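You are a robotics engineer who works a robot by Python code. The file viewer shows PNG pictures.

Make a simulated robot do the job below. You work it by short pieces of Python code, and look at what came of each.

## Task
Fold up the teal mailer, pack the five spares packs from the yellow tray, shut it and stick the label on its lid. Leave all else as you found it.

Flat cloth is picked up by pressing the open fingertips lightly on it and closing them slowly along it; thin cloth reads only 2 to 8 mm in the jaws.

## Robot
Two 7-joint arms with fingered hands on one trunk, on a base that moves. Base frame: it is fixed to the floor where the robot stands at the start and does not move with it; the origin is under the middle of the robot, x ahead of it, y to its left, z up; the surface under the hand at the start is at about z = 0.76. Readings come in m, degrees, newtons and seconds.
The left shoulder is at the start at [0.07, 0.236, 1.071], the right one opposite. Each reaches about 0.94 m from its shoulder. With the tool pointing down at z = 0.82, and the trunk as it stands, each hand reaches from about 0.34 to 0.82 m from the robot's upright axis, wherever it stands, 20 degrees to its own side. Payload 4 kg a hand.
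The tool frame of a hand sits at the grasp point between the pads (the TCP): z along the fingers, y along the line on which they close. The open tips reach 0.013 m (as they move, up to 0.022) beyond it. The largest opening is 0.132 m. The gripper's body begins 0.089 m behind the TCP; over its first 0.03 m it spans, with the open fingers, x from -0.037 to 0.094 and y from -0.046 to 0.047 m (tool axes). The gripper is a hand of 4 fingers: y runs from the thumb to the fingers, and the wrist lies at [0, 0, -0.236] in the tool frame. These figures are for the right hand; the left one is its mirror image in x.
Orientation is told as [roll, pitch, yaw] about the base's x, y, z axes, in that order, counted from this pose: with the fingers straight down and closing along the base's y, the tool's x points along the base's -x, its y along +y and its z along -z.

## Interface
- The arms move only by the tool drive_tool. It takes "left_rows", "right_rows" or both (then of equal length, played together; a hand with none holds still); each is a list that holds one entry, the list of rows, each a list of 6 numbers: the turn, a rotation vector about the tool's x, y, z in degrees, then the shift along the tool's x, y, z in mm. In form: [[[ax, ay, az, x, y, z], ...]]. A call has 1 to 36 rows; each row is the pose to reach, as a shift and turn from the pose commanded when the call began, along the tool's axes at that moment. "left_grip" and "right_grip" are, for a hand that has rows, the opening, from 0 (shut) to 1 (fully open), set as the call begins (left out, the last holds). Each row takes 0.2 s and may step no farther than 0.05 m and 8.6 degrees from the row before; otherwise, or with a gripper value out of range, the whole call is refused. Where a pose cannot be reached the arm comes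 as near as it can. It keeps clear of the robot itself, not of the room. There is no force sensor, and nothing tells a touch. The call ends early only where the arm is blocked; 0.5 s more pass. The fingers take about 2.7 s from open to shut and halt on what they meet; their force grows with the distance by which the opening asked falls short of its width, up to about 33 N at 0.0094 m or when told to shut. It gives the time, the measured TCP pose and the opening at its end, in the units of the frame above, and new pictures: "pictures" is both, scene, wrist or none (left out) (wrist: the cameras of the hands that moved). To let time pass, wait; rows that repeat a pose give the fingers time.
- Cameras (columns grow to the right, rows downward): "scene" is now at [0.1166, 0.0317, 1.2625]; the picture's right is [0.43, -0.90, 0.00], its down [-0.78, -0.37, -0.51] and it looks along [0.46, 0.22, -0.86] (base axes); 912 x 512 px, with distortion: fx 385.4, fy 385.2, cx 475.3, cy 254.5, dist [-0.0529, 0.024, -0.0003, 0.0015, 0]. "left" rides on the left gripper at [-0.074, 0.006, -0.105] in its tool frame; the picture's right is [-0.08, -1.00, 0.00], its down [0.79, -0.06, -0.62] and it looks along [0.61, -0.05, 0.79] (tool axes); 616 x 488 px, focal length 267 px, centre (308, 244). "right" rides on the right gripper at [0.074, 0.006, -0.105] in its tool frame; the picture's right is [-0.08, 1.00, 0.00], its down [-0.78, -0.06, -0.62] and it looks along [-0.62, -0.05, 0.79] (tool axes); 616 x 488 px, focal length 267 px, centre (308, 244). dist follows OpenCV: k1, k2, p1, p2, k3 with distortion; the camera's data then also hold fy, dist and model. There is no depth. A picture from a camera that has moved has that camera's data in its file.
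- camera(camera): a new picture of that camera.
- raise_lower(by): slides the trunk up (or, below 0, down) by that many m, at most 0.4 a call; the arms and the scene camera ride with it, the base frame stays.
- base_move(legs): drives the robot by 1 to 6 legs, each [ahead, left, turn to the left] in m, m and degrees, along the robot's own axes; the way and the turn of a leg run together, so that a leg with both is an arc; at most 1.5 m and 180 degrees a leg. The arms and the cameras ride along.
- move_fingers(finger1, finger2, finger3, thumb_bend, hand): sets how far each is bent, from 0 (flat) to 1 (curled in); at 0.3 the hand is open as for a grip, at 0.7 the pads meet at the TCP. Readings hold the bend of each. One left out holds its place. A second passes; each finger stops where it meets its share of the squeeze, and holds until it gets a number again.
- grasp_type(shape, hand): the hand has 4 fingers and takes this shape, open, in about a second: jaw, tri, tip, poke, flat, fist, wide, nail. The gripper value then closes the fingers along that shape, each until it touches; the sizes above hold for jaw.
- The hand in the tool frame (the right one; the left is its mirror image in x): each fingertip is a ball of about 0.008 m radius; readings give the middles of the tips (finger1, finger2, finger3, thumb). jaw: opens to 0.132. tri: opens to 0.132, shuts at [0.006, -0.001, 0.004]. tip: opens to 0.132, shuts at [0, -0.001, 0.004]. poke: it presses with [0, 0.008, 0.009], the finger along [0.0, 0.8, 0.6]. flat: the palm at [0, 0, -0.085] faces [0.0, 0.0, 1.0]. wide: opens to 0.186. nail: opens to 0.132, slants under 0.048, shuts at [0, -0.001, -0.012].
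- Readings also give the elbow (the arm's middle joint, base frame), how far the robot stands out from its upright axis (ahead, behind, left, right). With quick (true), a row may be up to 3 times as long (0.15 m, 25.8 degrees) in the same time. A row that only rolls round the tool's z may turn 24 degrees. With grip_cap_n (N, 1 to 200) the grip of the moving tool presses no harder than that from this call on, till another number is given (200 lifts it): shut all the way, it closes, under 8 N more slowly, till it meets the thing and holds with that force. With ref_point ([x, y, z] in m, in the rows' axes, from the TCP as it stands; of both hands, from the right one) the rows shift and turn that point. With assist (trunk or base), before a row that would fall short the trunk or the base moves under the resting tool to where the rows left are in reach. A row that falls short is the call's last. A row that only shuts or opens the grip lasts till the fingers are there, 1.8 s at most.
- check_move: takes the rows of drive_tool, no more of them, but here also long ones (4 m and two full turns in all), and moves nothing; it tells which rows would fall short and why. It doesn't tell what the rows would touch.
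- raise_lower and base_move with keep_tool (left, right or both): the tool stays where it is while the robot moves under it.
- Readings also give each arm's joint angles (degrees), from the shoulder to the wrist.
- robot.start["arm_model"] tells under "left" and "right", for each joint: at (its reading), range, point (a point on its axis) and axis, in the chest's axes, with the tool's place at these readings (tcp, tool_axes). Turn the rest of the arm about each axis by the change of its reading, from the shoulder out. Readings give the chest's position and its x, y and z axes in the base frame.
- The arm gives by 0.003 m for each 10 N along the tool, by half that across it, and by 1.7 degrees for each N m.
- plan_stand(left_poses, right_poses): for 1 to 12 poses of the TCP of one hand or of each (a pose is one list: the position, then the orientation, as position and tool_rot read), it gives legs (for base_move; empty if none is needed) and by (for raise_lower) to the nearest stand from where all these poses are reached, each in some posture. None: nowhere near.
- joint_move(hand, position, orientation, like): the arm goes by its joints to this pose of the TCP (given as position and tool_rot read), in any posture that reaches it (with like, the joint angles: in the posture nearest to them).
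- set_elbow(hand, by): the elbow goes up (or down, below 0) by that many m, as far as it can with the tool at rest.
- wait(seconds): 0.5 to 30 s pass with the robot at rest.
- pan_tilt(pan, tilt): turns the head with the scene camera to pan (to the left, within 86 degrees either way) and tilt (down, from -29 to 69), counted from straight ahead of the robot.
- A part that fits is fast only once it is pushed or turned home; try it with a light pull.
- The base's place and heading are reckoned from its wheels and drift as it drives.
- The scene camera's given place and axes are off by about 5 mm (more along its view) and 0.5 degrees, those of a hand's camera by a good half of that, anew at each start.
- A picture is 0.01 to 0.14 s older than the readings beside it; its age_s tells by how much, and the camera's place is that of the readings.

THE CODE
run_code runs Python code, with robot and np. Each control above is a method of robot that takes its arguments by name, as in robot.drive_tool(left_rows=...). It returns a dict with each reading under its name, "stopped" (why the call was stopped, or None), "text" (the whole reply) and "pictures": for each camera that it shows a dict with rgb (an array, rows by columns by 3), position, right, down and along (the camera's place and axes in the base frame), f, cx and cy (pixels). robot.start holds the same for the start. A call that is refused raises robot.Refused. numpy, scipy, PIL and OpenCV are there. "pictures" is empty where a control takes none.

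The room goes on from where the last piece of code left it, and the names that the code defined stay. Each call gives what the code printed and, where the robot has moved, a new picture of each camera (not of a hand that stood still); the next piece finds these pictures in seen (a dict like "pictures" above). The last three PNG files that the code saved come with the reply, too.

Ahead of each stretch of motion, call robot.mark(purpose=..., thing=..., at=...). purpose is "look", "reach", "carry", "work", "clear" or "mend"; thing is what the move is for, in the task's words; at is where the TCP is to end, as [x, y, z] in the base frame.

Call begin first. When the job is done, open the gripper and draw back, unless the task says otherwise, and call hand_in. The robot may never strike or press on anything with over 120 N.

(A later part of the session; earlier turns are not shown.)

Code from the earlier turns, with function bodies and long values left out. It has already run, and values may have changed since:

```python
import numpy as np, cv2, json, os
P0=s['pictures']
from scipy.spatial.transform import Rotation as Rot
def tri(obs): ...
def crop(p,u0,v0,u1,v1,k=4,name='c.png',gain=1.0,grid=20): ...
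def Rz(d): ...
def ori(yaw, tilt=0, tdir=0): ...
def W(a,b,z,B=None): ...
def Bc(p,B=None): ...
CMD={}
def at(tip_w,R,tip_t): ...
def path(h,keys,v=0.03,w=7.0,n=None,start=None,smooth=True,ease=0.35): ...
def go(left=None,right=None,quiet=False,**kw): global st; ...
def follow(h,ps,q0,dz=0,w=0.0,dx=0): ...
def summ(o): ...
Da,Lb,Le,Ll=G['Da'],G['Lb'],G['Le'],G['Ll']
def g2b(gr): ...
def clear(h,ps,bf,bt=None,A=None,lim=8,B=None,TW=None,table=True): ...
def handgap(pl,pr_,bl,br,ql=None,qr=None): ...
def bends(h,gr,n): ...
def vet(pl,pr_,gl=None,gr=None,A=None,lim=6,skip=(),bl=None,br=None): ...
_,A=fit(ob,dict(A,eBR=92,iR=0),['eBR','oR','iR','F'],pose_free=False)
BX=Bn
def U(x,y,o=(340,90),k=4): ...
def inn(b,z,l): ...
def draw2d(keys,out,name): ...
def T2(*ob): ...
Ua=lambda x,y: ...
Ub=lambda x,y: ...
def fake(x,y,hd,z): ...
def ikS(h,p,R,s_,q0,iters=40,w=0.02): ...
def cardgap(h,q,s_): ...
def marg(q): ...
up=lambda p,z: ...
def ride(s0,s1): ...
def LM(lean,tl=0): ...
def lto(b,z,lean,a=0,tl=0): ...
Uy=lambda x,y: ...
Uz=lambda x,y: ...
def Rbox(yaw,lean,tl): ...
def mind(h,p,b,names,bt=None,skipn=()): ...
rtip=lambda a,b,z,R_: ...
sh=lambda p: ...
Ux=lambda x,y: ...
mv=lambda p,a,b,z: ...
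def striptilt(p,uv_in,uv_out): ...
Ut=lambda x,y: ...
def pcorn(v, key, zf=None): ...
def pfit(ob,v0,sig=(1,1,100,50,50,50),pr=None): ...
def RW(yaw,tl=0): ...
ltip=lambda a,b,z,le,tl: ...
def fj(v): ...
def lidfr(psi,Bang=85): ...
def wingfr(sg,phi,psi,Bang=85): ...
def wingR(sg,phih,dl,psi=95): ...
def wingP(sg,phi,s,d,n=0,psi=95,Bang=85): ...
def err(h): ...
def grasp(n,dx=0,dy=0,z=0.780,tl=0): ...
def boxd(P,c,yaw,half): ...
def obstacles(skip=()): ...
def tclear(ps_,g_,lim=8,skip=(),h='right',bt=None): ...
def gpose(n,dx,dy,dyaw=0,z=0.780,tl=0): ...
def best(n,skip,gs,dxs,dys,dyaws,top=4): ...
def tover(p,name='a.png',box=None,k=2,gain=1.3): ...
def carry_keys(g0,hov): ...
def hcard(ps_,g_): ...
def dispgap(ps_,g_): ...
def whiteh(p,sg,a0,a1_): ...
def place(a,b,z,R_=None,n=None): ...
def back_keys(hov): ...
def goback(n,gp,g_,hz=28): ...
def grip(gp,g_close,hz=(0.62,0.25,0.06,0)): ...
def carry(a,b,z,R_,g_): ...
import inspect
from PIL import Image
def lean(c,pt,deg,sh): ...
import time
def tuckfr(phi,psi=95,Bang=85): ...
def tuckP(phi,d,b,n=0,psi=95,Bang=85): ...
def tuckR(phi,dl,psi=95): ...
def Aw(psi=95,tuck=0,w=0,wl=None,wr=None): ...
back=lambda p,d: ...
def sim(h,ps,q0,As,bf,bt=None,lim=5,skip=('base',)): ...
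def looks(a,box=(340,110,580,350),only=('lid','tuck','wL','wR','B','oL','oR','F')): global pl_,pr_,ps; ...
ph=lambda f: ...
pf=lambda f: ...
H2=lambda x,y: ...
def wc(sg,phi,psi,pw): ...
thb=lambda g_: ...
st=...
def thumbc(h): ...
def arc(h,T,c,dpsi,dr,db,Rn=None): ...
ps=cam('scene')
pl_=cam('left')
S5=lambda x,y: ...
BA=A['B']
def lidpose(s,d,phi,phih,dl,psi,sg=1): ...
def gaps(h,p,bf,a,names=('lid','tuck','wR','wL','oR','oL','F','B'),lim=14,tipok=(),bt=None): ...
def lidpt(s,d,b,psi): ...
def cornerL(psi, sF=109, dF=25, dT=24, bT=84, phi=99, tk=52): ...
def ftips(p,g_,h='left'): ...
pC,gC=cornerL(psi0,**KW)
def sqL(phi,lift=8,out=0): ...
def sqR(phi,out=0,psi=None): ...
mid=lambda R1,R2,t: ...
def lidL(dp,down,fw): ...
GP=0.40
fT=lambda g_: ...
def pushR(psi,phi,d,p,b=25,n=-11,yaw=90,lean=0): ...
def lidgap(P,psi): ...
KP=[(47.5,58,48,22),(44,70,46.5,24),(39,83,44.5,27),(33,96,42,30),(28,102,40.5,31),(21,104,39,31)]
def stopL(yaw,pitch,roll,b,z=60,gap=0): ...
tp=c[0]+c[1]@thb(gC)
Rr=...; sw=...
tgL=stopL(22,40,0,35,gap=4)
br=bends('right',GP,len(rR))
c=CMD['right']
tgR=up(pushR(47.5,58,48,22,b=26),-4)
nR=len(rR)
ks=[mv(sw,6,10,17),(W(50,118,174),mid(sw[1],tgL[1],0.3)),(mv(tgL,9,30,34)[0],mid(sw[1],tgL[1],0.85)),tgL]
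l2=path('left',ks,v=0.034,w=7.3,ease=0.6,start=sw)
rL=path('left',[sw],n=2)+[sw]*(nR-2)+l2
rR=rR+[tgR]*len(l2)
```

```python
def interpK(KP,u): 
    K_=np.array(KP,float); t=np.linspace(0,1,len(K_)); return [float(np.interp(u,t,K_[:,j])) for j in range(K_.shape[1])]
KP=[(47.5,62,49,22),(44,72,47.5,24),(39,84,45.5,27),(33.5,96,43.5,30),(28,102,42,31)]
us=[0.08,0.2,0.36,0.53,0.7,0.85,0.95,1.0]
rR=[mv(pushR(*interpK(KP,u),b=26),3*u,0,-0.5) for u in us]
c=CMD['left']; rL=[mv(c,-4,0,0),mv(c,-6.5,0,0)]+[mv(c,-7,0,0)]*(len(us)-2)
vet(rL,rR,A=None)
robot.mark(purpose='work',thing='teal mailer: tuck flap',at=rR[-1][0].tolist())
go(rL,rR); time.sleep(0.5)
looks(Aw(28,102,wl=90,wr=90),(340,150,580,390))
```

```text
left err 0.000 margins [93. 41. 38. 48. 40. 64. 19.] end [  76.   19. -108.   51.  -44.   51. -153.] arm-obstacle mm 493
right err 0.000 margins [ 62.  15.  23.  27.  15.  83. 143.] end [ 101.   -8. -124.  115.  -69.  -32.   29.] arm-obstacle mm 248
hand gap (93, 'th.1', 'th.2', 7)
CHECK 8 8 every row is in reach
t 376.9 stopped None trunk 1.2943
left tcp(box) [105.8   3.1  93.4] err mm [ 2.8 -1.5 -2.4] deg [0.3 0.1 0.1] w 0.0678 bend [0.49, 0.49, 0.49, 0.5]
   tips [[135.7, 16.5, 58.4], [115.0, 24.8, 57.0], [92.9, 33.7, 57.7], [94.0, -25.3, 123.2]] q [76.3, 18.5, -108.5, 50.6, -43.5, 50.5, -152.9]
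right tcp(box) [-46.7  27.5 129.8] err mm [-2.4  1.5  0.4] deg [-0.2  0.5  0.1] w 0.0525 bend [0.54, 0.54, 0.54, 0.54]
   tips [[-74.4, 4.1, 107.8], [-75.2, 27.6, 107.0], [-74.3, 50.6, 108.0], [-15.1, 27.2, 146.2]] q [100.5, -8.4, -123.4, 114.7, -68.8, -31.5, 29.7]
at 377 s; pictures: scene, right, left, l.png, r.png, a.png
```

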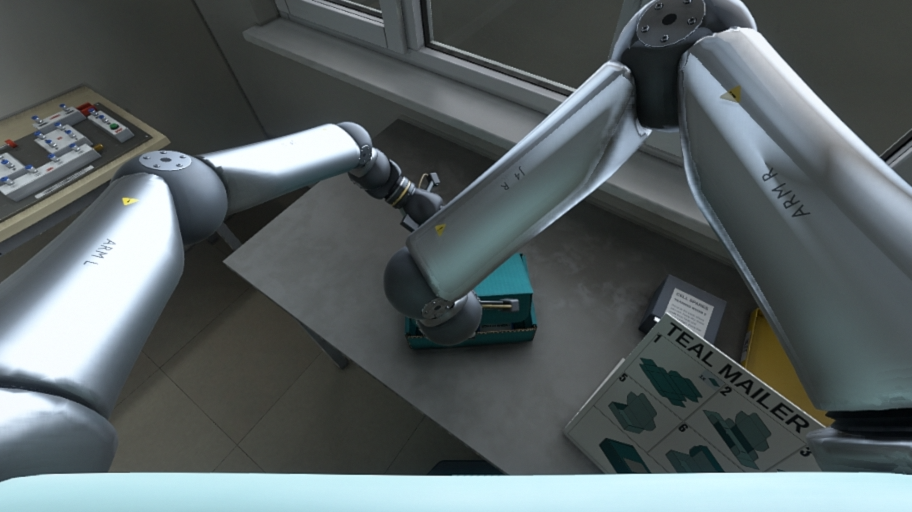

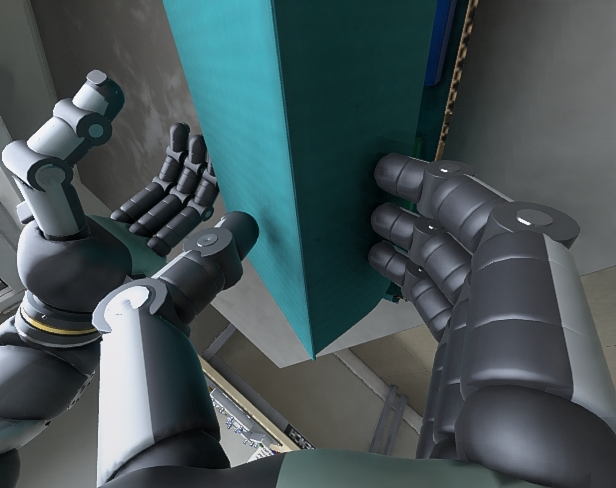

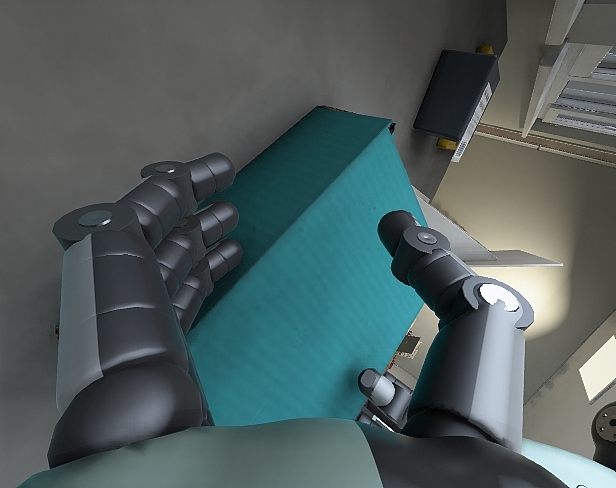

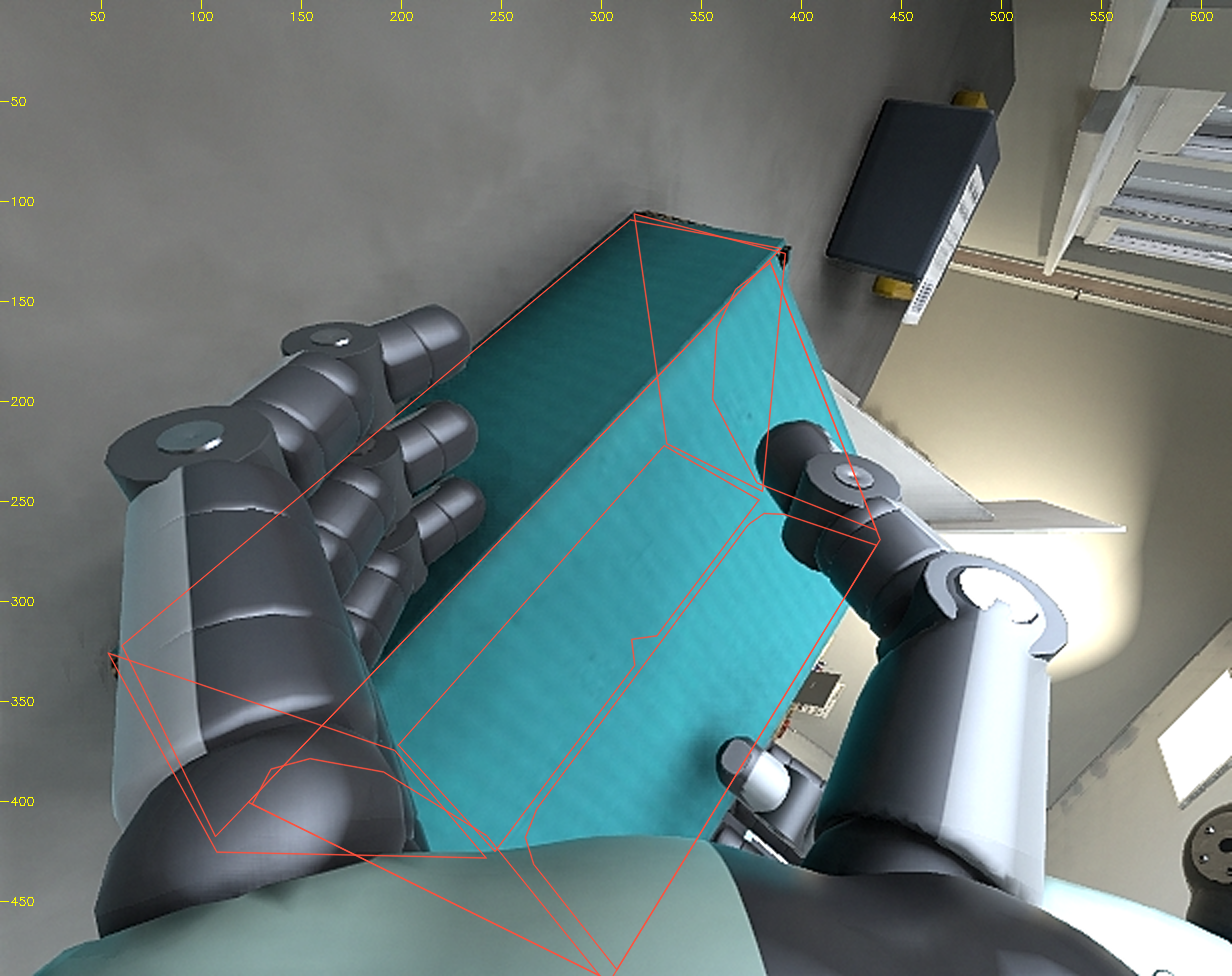

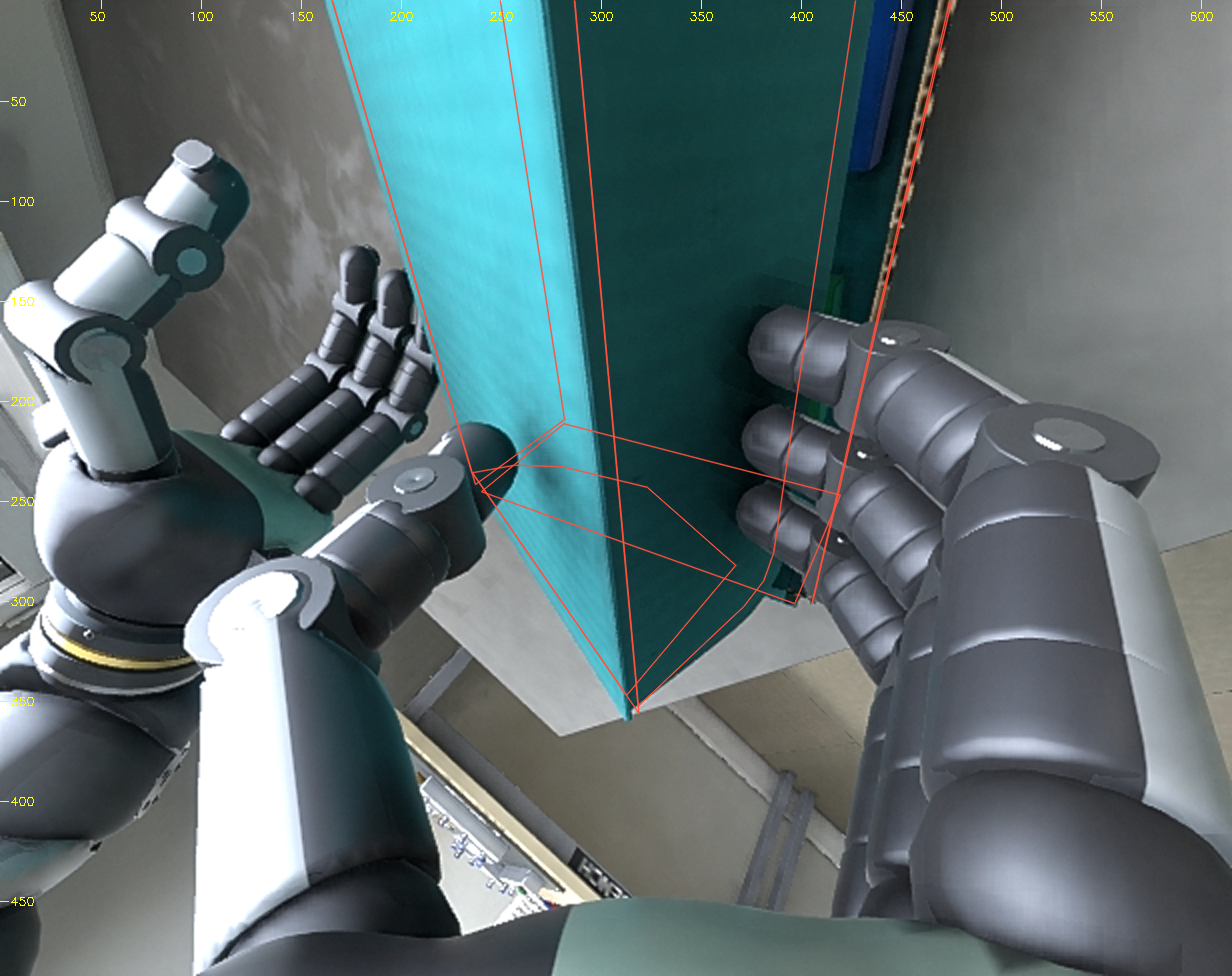

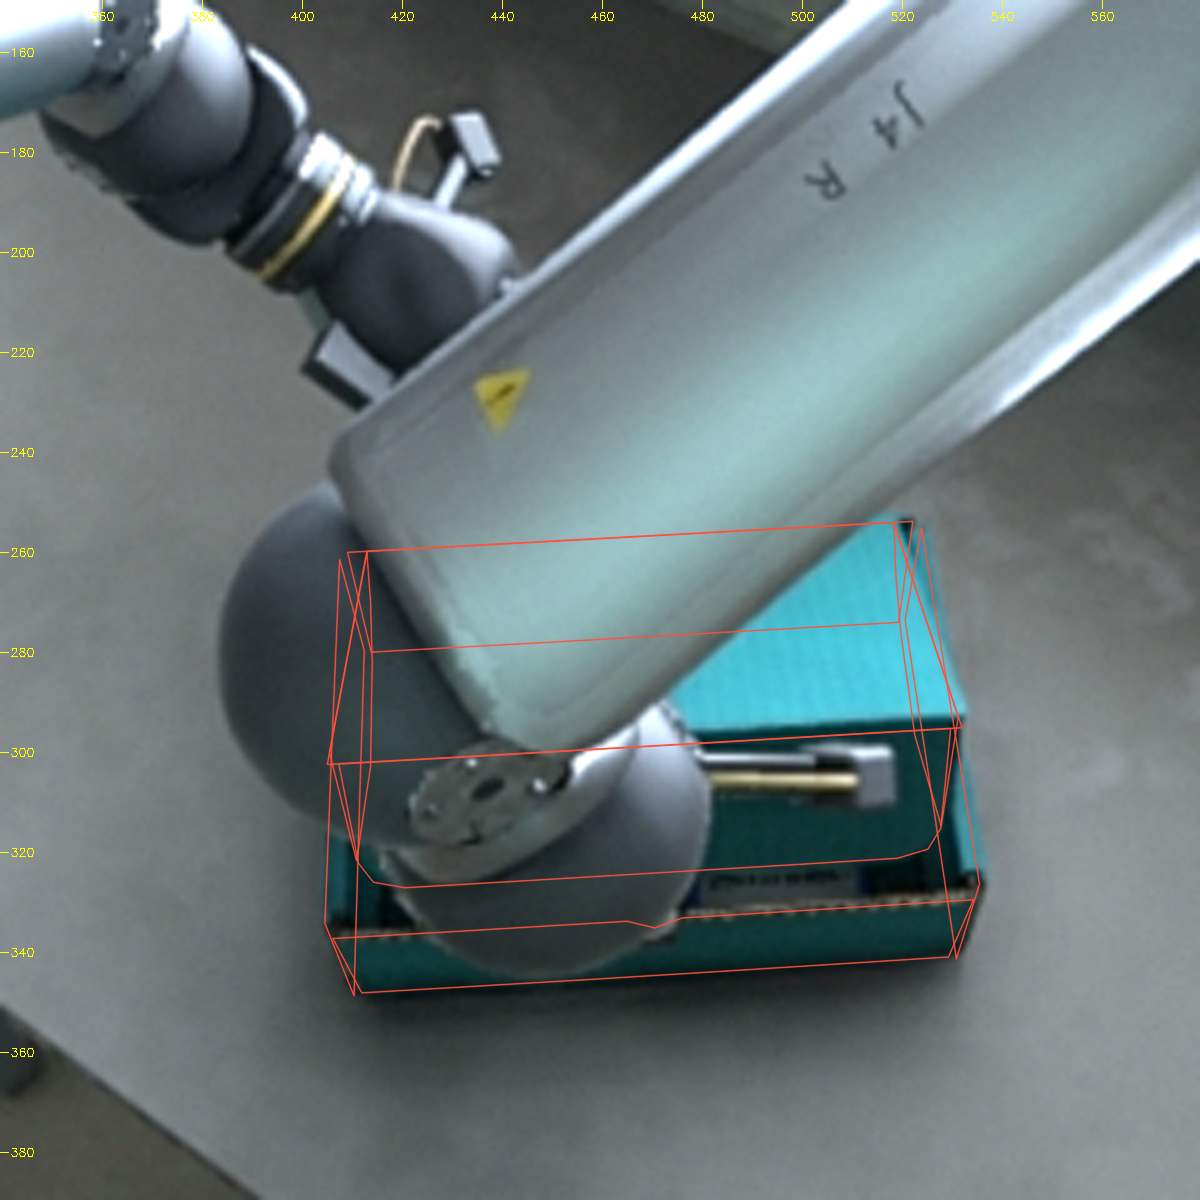

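```python
def pressR(psi,s,p,b=26,n=11.2):
    R_=Rz(BX['th'])@Rot.from_euler('y',-p,degrees=True).as_matrix()@ori(90)
    return at(W(*lidpt(s,-n,b,psi)),R_,thb(GP))
rR=[mv(pushR(25.5,102.5,42,30.5,b=26),3,0,-0.5),mv(pushR(22,102.5,42,29,b=26),3,0,-0.5)]+[mv(pressR(*k),1,0,-0.8) for k in ((18,113,24),(13.5,114,17),(9,115,10),(4.5,116,3),(1,117,-2.5),(-1.2,117.5,-5))]
for p,psi in zip(rR,(25.5,22,18,13.5,9,4.5,1,-1.2)):
    print(np.round(Bc(p[0]+p[1]@fT(GP))),lidgap(p[0]+p[1]@thb(GP),psi),gaps('right',p,g2b(GP),Aw(psi,88,90)))
vet(None,rR,A=None)
```

```text
[-73.  26. 100.] [113.5  16.6] {'lid': ('th.2', 6.1), 'tuck': ('f1.2', -6.7)}
[-74.  26.  90.] [108.4  12.8] {'lid': ('th.2', 2.3), 'tuck': ('f3.2', -6.9), 'F': ('f2.2', 13.9)}
[-84.  26.  88.] [111.8  10.7] {'lid': ('th.2', 0.2), 'tuck': ('f1.2', -0.3), 'F': ('f3.2', 7.8)}
[-91.  26.  88.] [112.8  10.7] {'lid': ('th.2', 0.1), 'tuck': ('f3.2', 9.6), 'F': ('f3.2', 8.2)}
[-97.  26.  88.] [113.9  10.6] {'lid': ('th.2', 0.0), 'F': ('f3.2', 10.6)}
[-101.   26.   88.] [114.9  10.5] {'lid': ('th.2', -0.0), 'F': ('f2.2', 12.9)}
[-103.   26.   88.] [116.   10.4] {'lid': ('th.2', -0.0)}
[-104.   26.   86.] [116.5  10.4] {'lid': ('th.2', -0.0), 'F': ('f3.2', 13.9)}
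right err 0.000 margins [ 70.  15.  22.  30.  16.  83. 144.] end [  95.    0. -120.   95.  -60.    7.    0.] arm-obstacle mm 229
hand gap (94, 'th.1', 'th.0', 7)
CHECK 0 8 every row is in reach
at 377 s; pictures: scene
```

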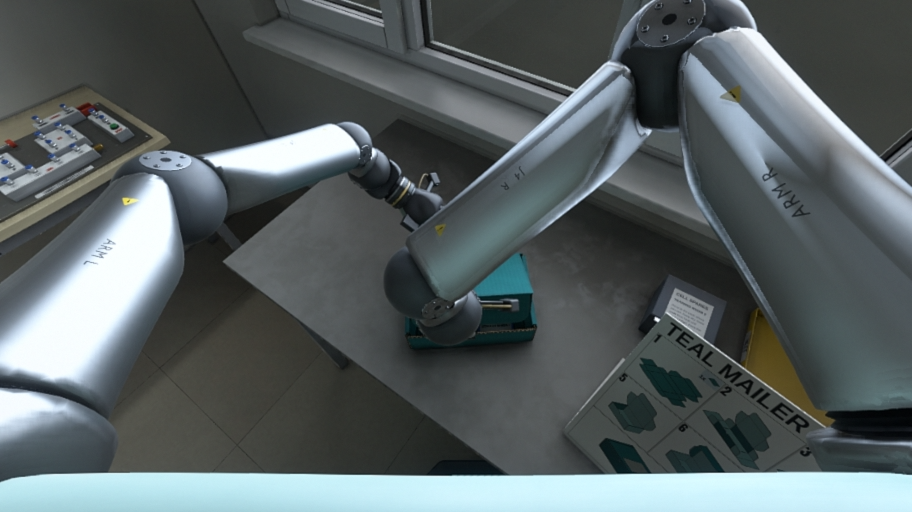

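```python
rR=rR[:2]+[mv(pressR(*k),1,0,-0.8) for k in ((18,110,23.5),(13.5,108.3,16),(9,106.6,8.5),(4.5,104.9,1.5),(1,103.6,-4),(-1.3,102.8,-7))]
for p,psi in zip(rR,(25.5,22,18,13.5,9,4.5,1,-1.2)):
    print(np.round(Bc(p[0]+p[1]@fT(GP))),gaps('right',p,g2b(GP),Aw(psi,88,90)))
robot.mark(purpose='work',thing='teal mailer: lid',at=rR[-1][0].tolist())
go(None,rR); time.sleep(0.5)
looks(Aw(-1,86,wl=90,wr=90),(340,150,580,390))
```

```text
[-73.  26. 100.] {'lid': ('th.2', 6.1), 'tuck': ('f1.2', -6.7)}
[-74.  26.  90.] {'lid': ('th.2', 2.3), 'tuck': ('f3.2', -6.9), 'F': ('f2.2', 13.9)}
[-81.  26.  88.] {'lid': ('th.2', 0.2), 'tuck': ('f1.2', -2.8), 'F': ('f3.2', 8.1)}
[-86.  26.  88.] {'lid': ('th.2', 0.1), 'tuck': ('f3.2', 4.6), 'F': ('f2.2', 7.4)}
[-89.  26.  89.] {'lid': ('th.2', 0.0), 'tuck': ('f3.2', 9.4), 'F': ('f3.2', 8.1)}
[-90.  26.  89.] {'lid': ('th.2', -0.0), 'tuck': ('f1.2', 11.4), 'F': ('f3.2', 8.5)}
[-90.  26.  89.] {'lid': ('th.2', -0.0), 'F': ('f2.2', 8.8)}
[-89.  26.  89.] {'lid': ('th.2', -0.2), 'F': ('f2.2', 8.2)}
t 379.0 stopped None trunk 1.2947
right tcp(box) [-52.1  26.4  90. ] err mm [1.8 0.4 0.5] deg [-0.  -0.2 -0. ] w 0.0516 bend [0.54, 0.54, 0.54, 0.55]
   tips [[-87.6, 3.2, 89.2], [-87.0, 26.6, 88.8], [-86.6, 49.5, 89.4], [-18.2, 26.1, 82.3]] q [94.8, -0.3, -120.2, 90.7, -60.0, 10.9, -2.7]
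at 379 s; pictures: scene, right, l.png, r.png, a.png
```

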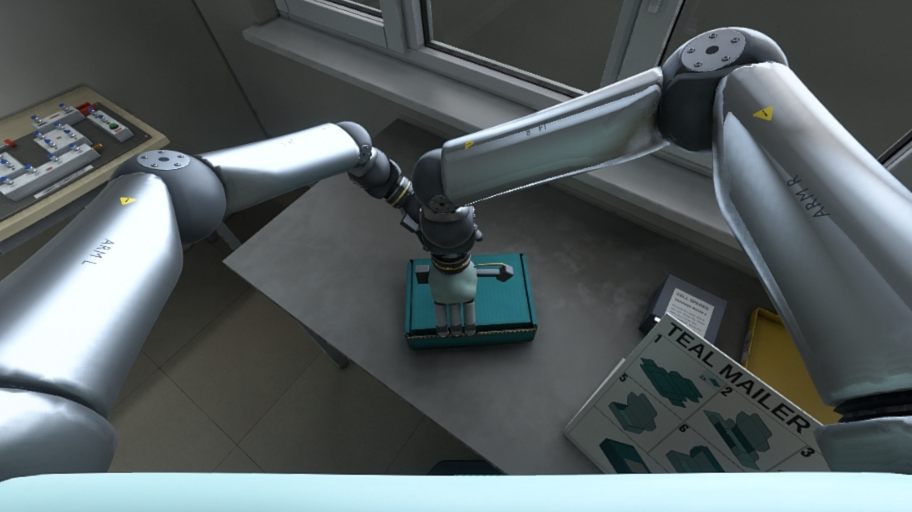

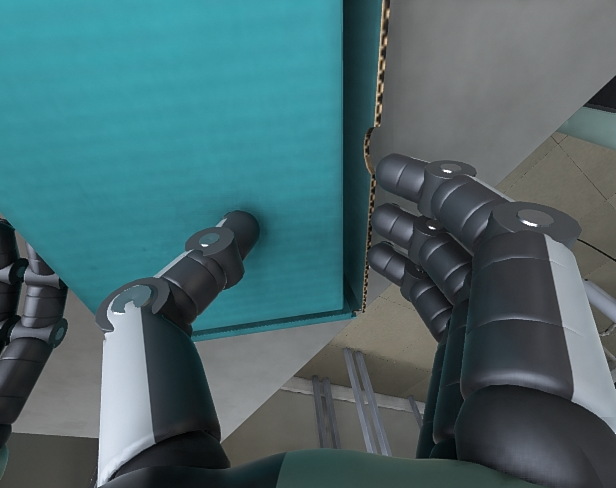

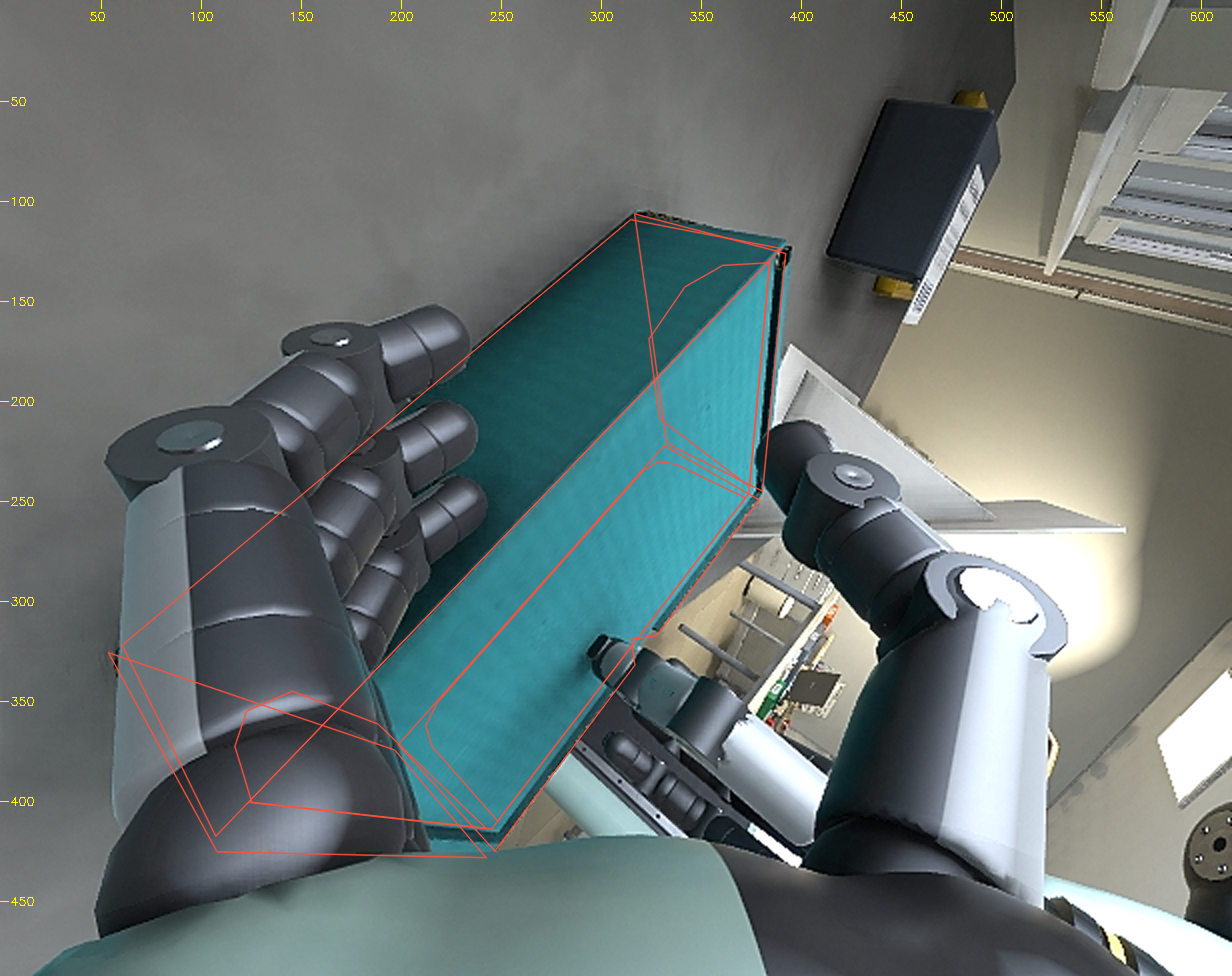

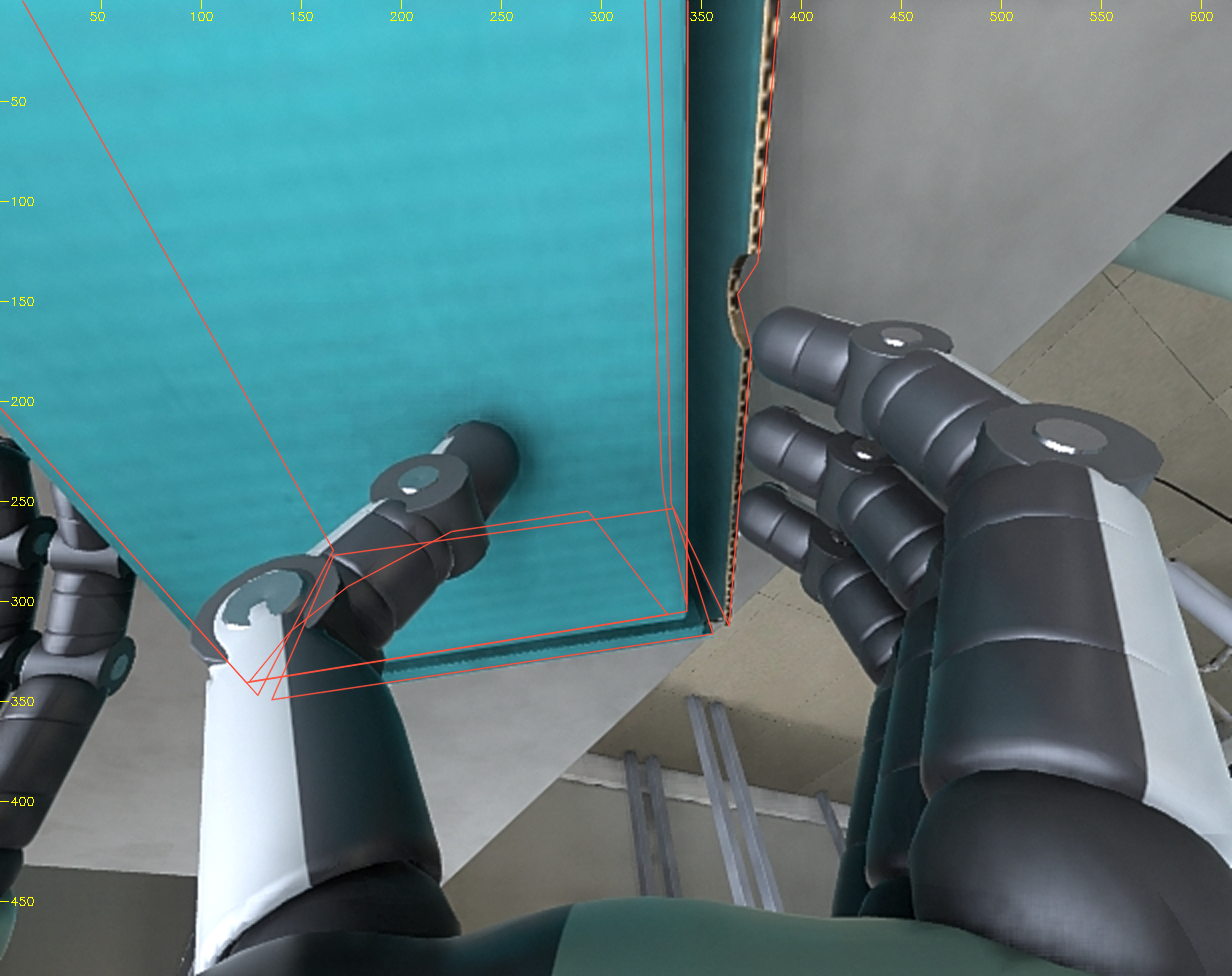

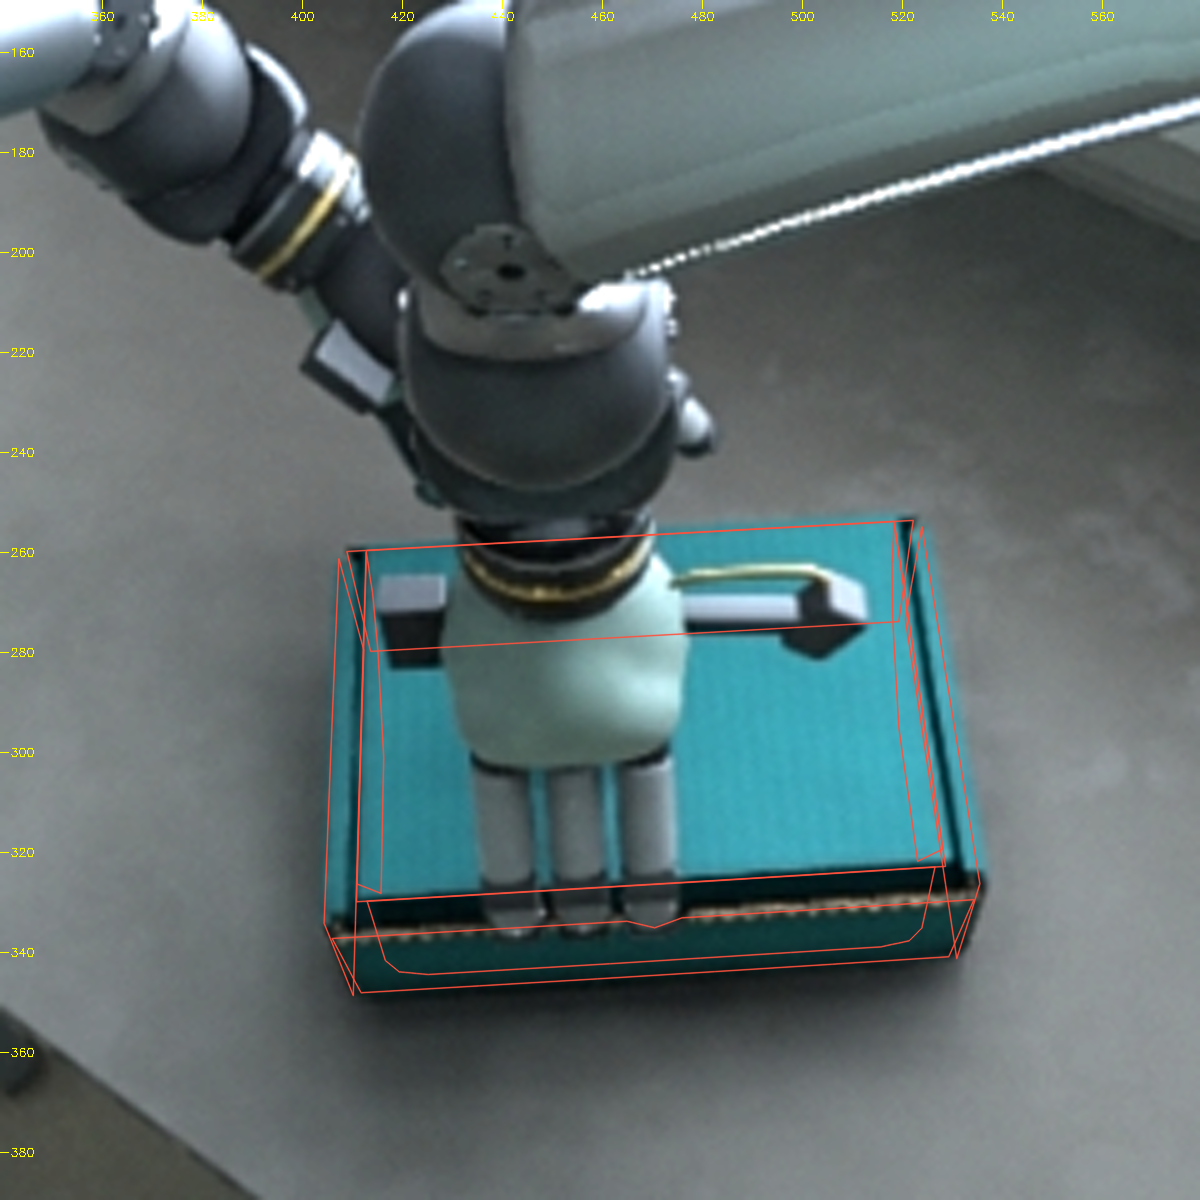

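```python
A.update(Aw(-1,86,wl=90,wr=90))
crop(ps,620,255,760,375,9,'a.png',gain=1.9); crop(pl_,395,35,515,175,8,'l.png',gain=1.5)
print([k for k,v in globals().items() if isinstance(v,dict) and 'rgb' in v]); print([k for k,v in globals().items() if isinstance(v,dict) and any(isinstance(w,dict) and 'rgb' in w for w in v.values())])
import glob; print(glob.glob('*.png'))
```

```text
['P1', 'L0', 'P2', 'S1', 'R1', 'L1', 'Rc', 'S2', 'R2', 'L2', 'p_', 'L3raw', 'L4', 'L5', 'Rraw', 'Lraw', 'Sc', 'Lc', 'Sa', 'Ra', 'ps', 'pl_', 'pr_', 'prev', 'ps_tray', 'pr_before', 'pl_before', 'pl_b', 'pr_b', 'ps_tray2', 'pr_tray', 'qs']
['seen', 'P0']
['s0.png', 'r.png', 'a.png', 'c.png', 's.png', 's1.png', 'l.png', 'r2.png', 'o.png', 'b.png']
at 379 s; pictures: a.png, l.png
```

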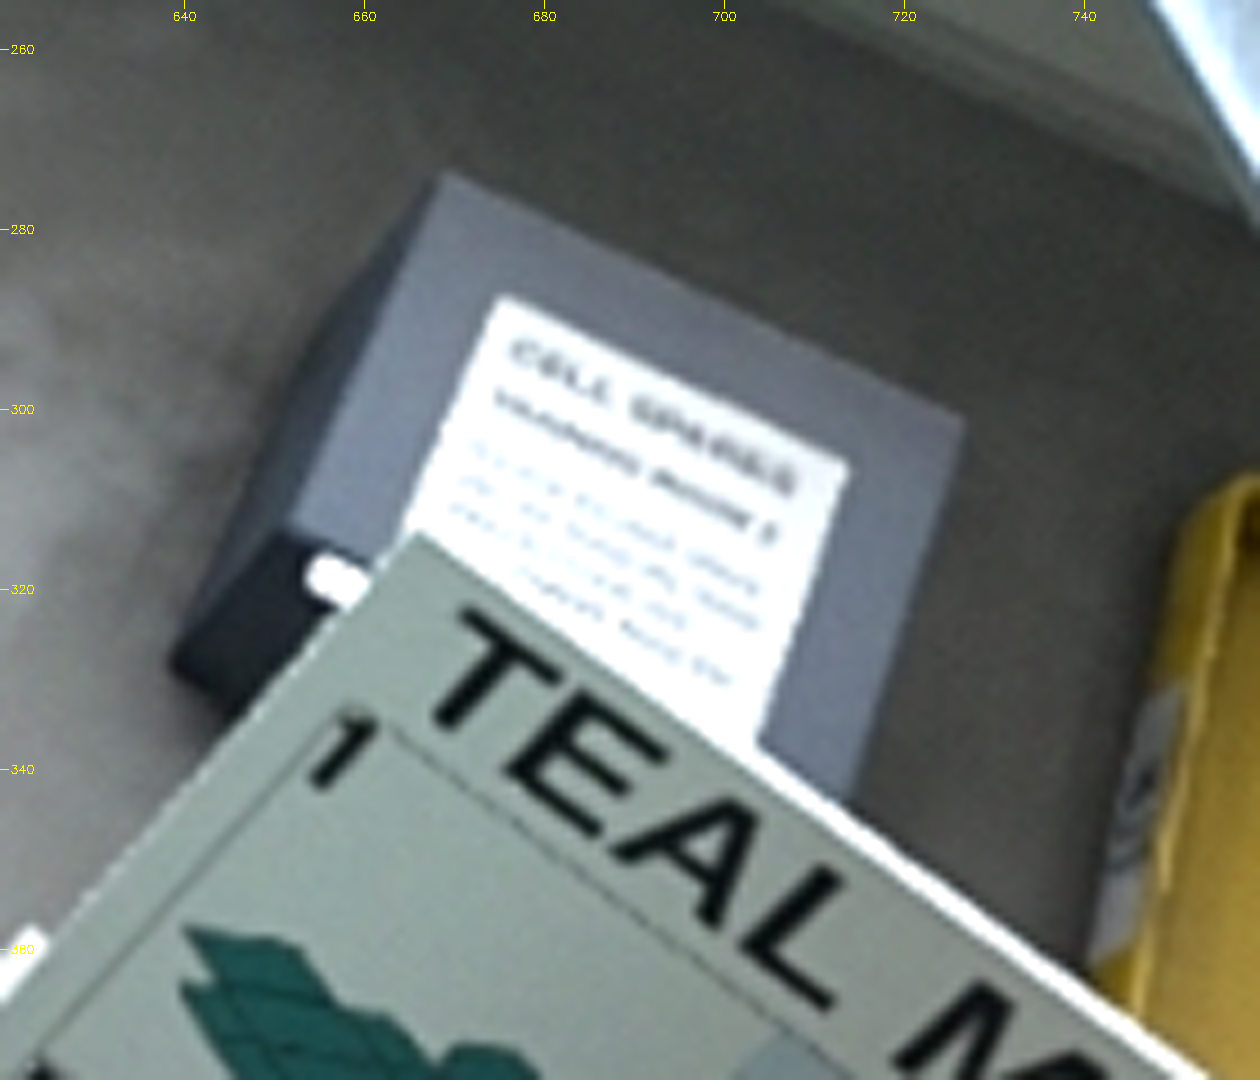

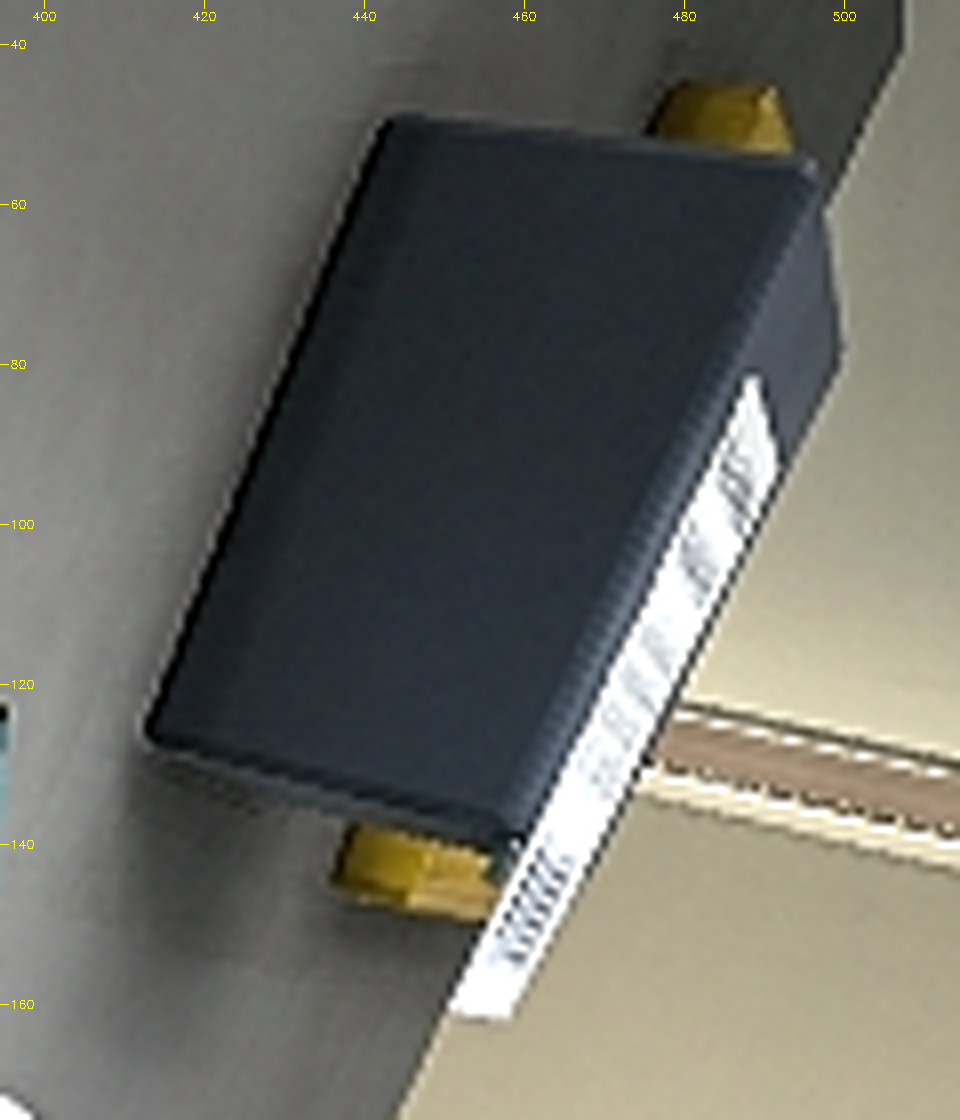

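```python
Us=lambda x,y:U(x,y,(620,255),9); Ul=lambda x,y:U(x,y,(395,35),8)
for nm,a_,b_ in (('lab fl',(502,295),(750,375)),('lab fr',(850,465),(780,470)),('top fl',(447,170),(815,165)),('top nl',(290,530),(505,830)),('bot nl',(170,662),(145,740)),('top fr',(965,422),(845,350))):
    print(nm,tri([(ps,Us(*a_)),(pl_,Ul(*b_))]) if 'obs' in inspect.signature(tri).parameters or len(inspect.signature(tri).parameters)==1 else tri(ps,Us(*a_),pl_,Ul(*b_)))
cands={k:v for k,v in globals().items() if isinstance(v,dict) and 'rgb' in v}; cands.update({'P0'+k:v for k,v in P0.items() if isinstance(v,dict) and 'rgb' in v})
ims=[]
for k,v in cands.items():
    im=cv2.resize(v['rgb'],(304,200)); cv2.putText(im,k,(4,16),0,0.6,(255,255,0),2); ims.append(im)
while len(ims)%5: ims.append(np.zeros_like(ims[0]))
Image.fromarray(np.vstack([np.hstack(ims[i:i+5]) for i in range(0,len(ims),5)])).save('a.png')
```

```text
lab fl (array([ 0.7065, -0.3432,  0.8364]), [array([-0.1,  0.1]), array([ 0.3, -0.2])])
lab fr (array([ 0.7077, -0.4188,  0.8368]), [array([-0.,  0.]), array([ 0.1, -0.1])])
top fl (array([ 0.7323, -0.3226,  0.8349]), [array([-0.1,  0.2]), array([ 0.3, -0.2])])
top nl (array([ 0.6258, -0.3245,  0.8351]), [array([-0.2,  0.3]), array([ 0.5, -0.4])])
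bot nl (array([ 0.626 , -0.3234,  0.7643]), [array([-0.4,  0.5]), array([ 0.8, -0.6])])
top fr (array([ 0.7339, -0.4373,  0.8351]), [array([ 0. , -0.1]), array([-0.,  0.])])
at 379 s; pictures: a.png
```

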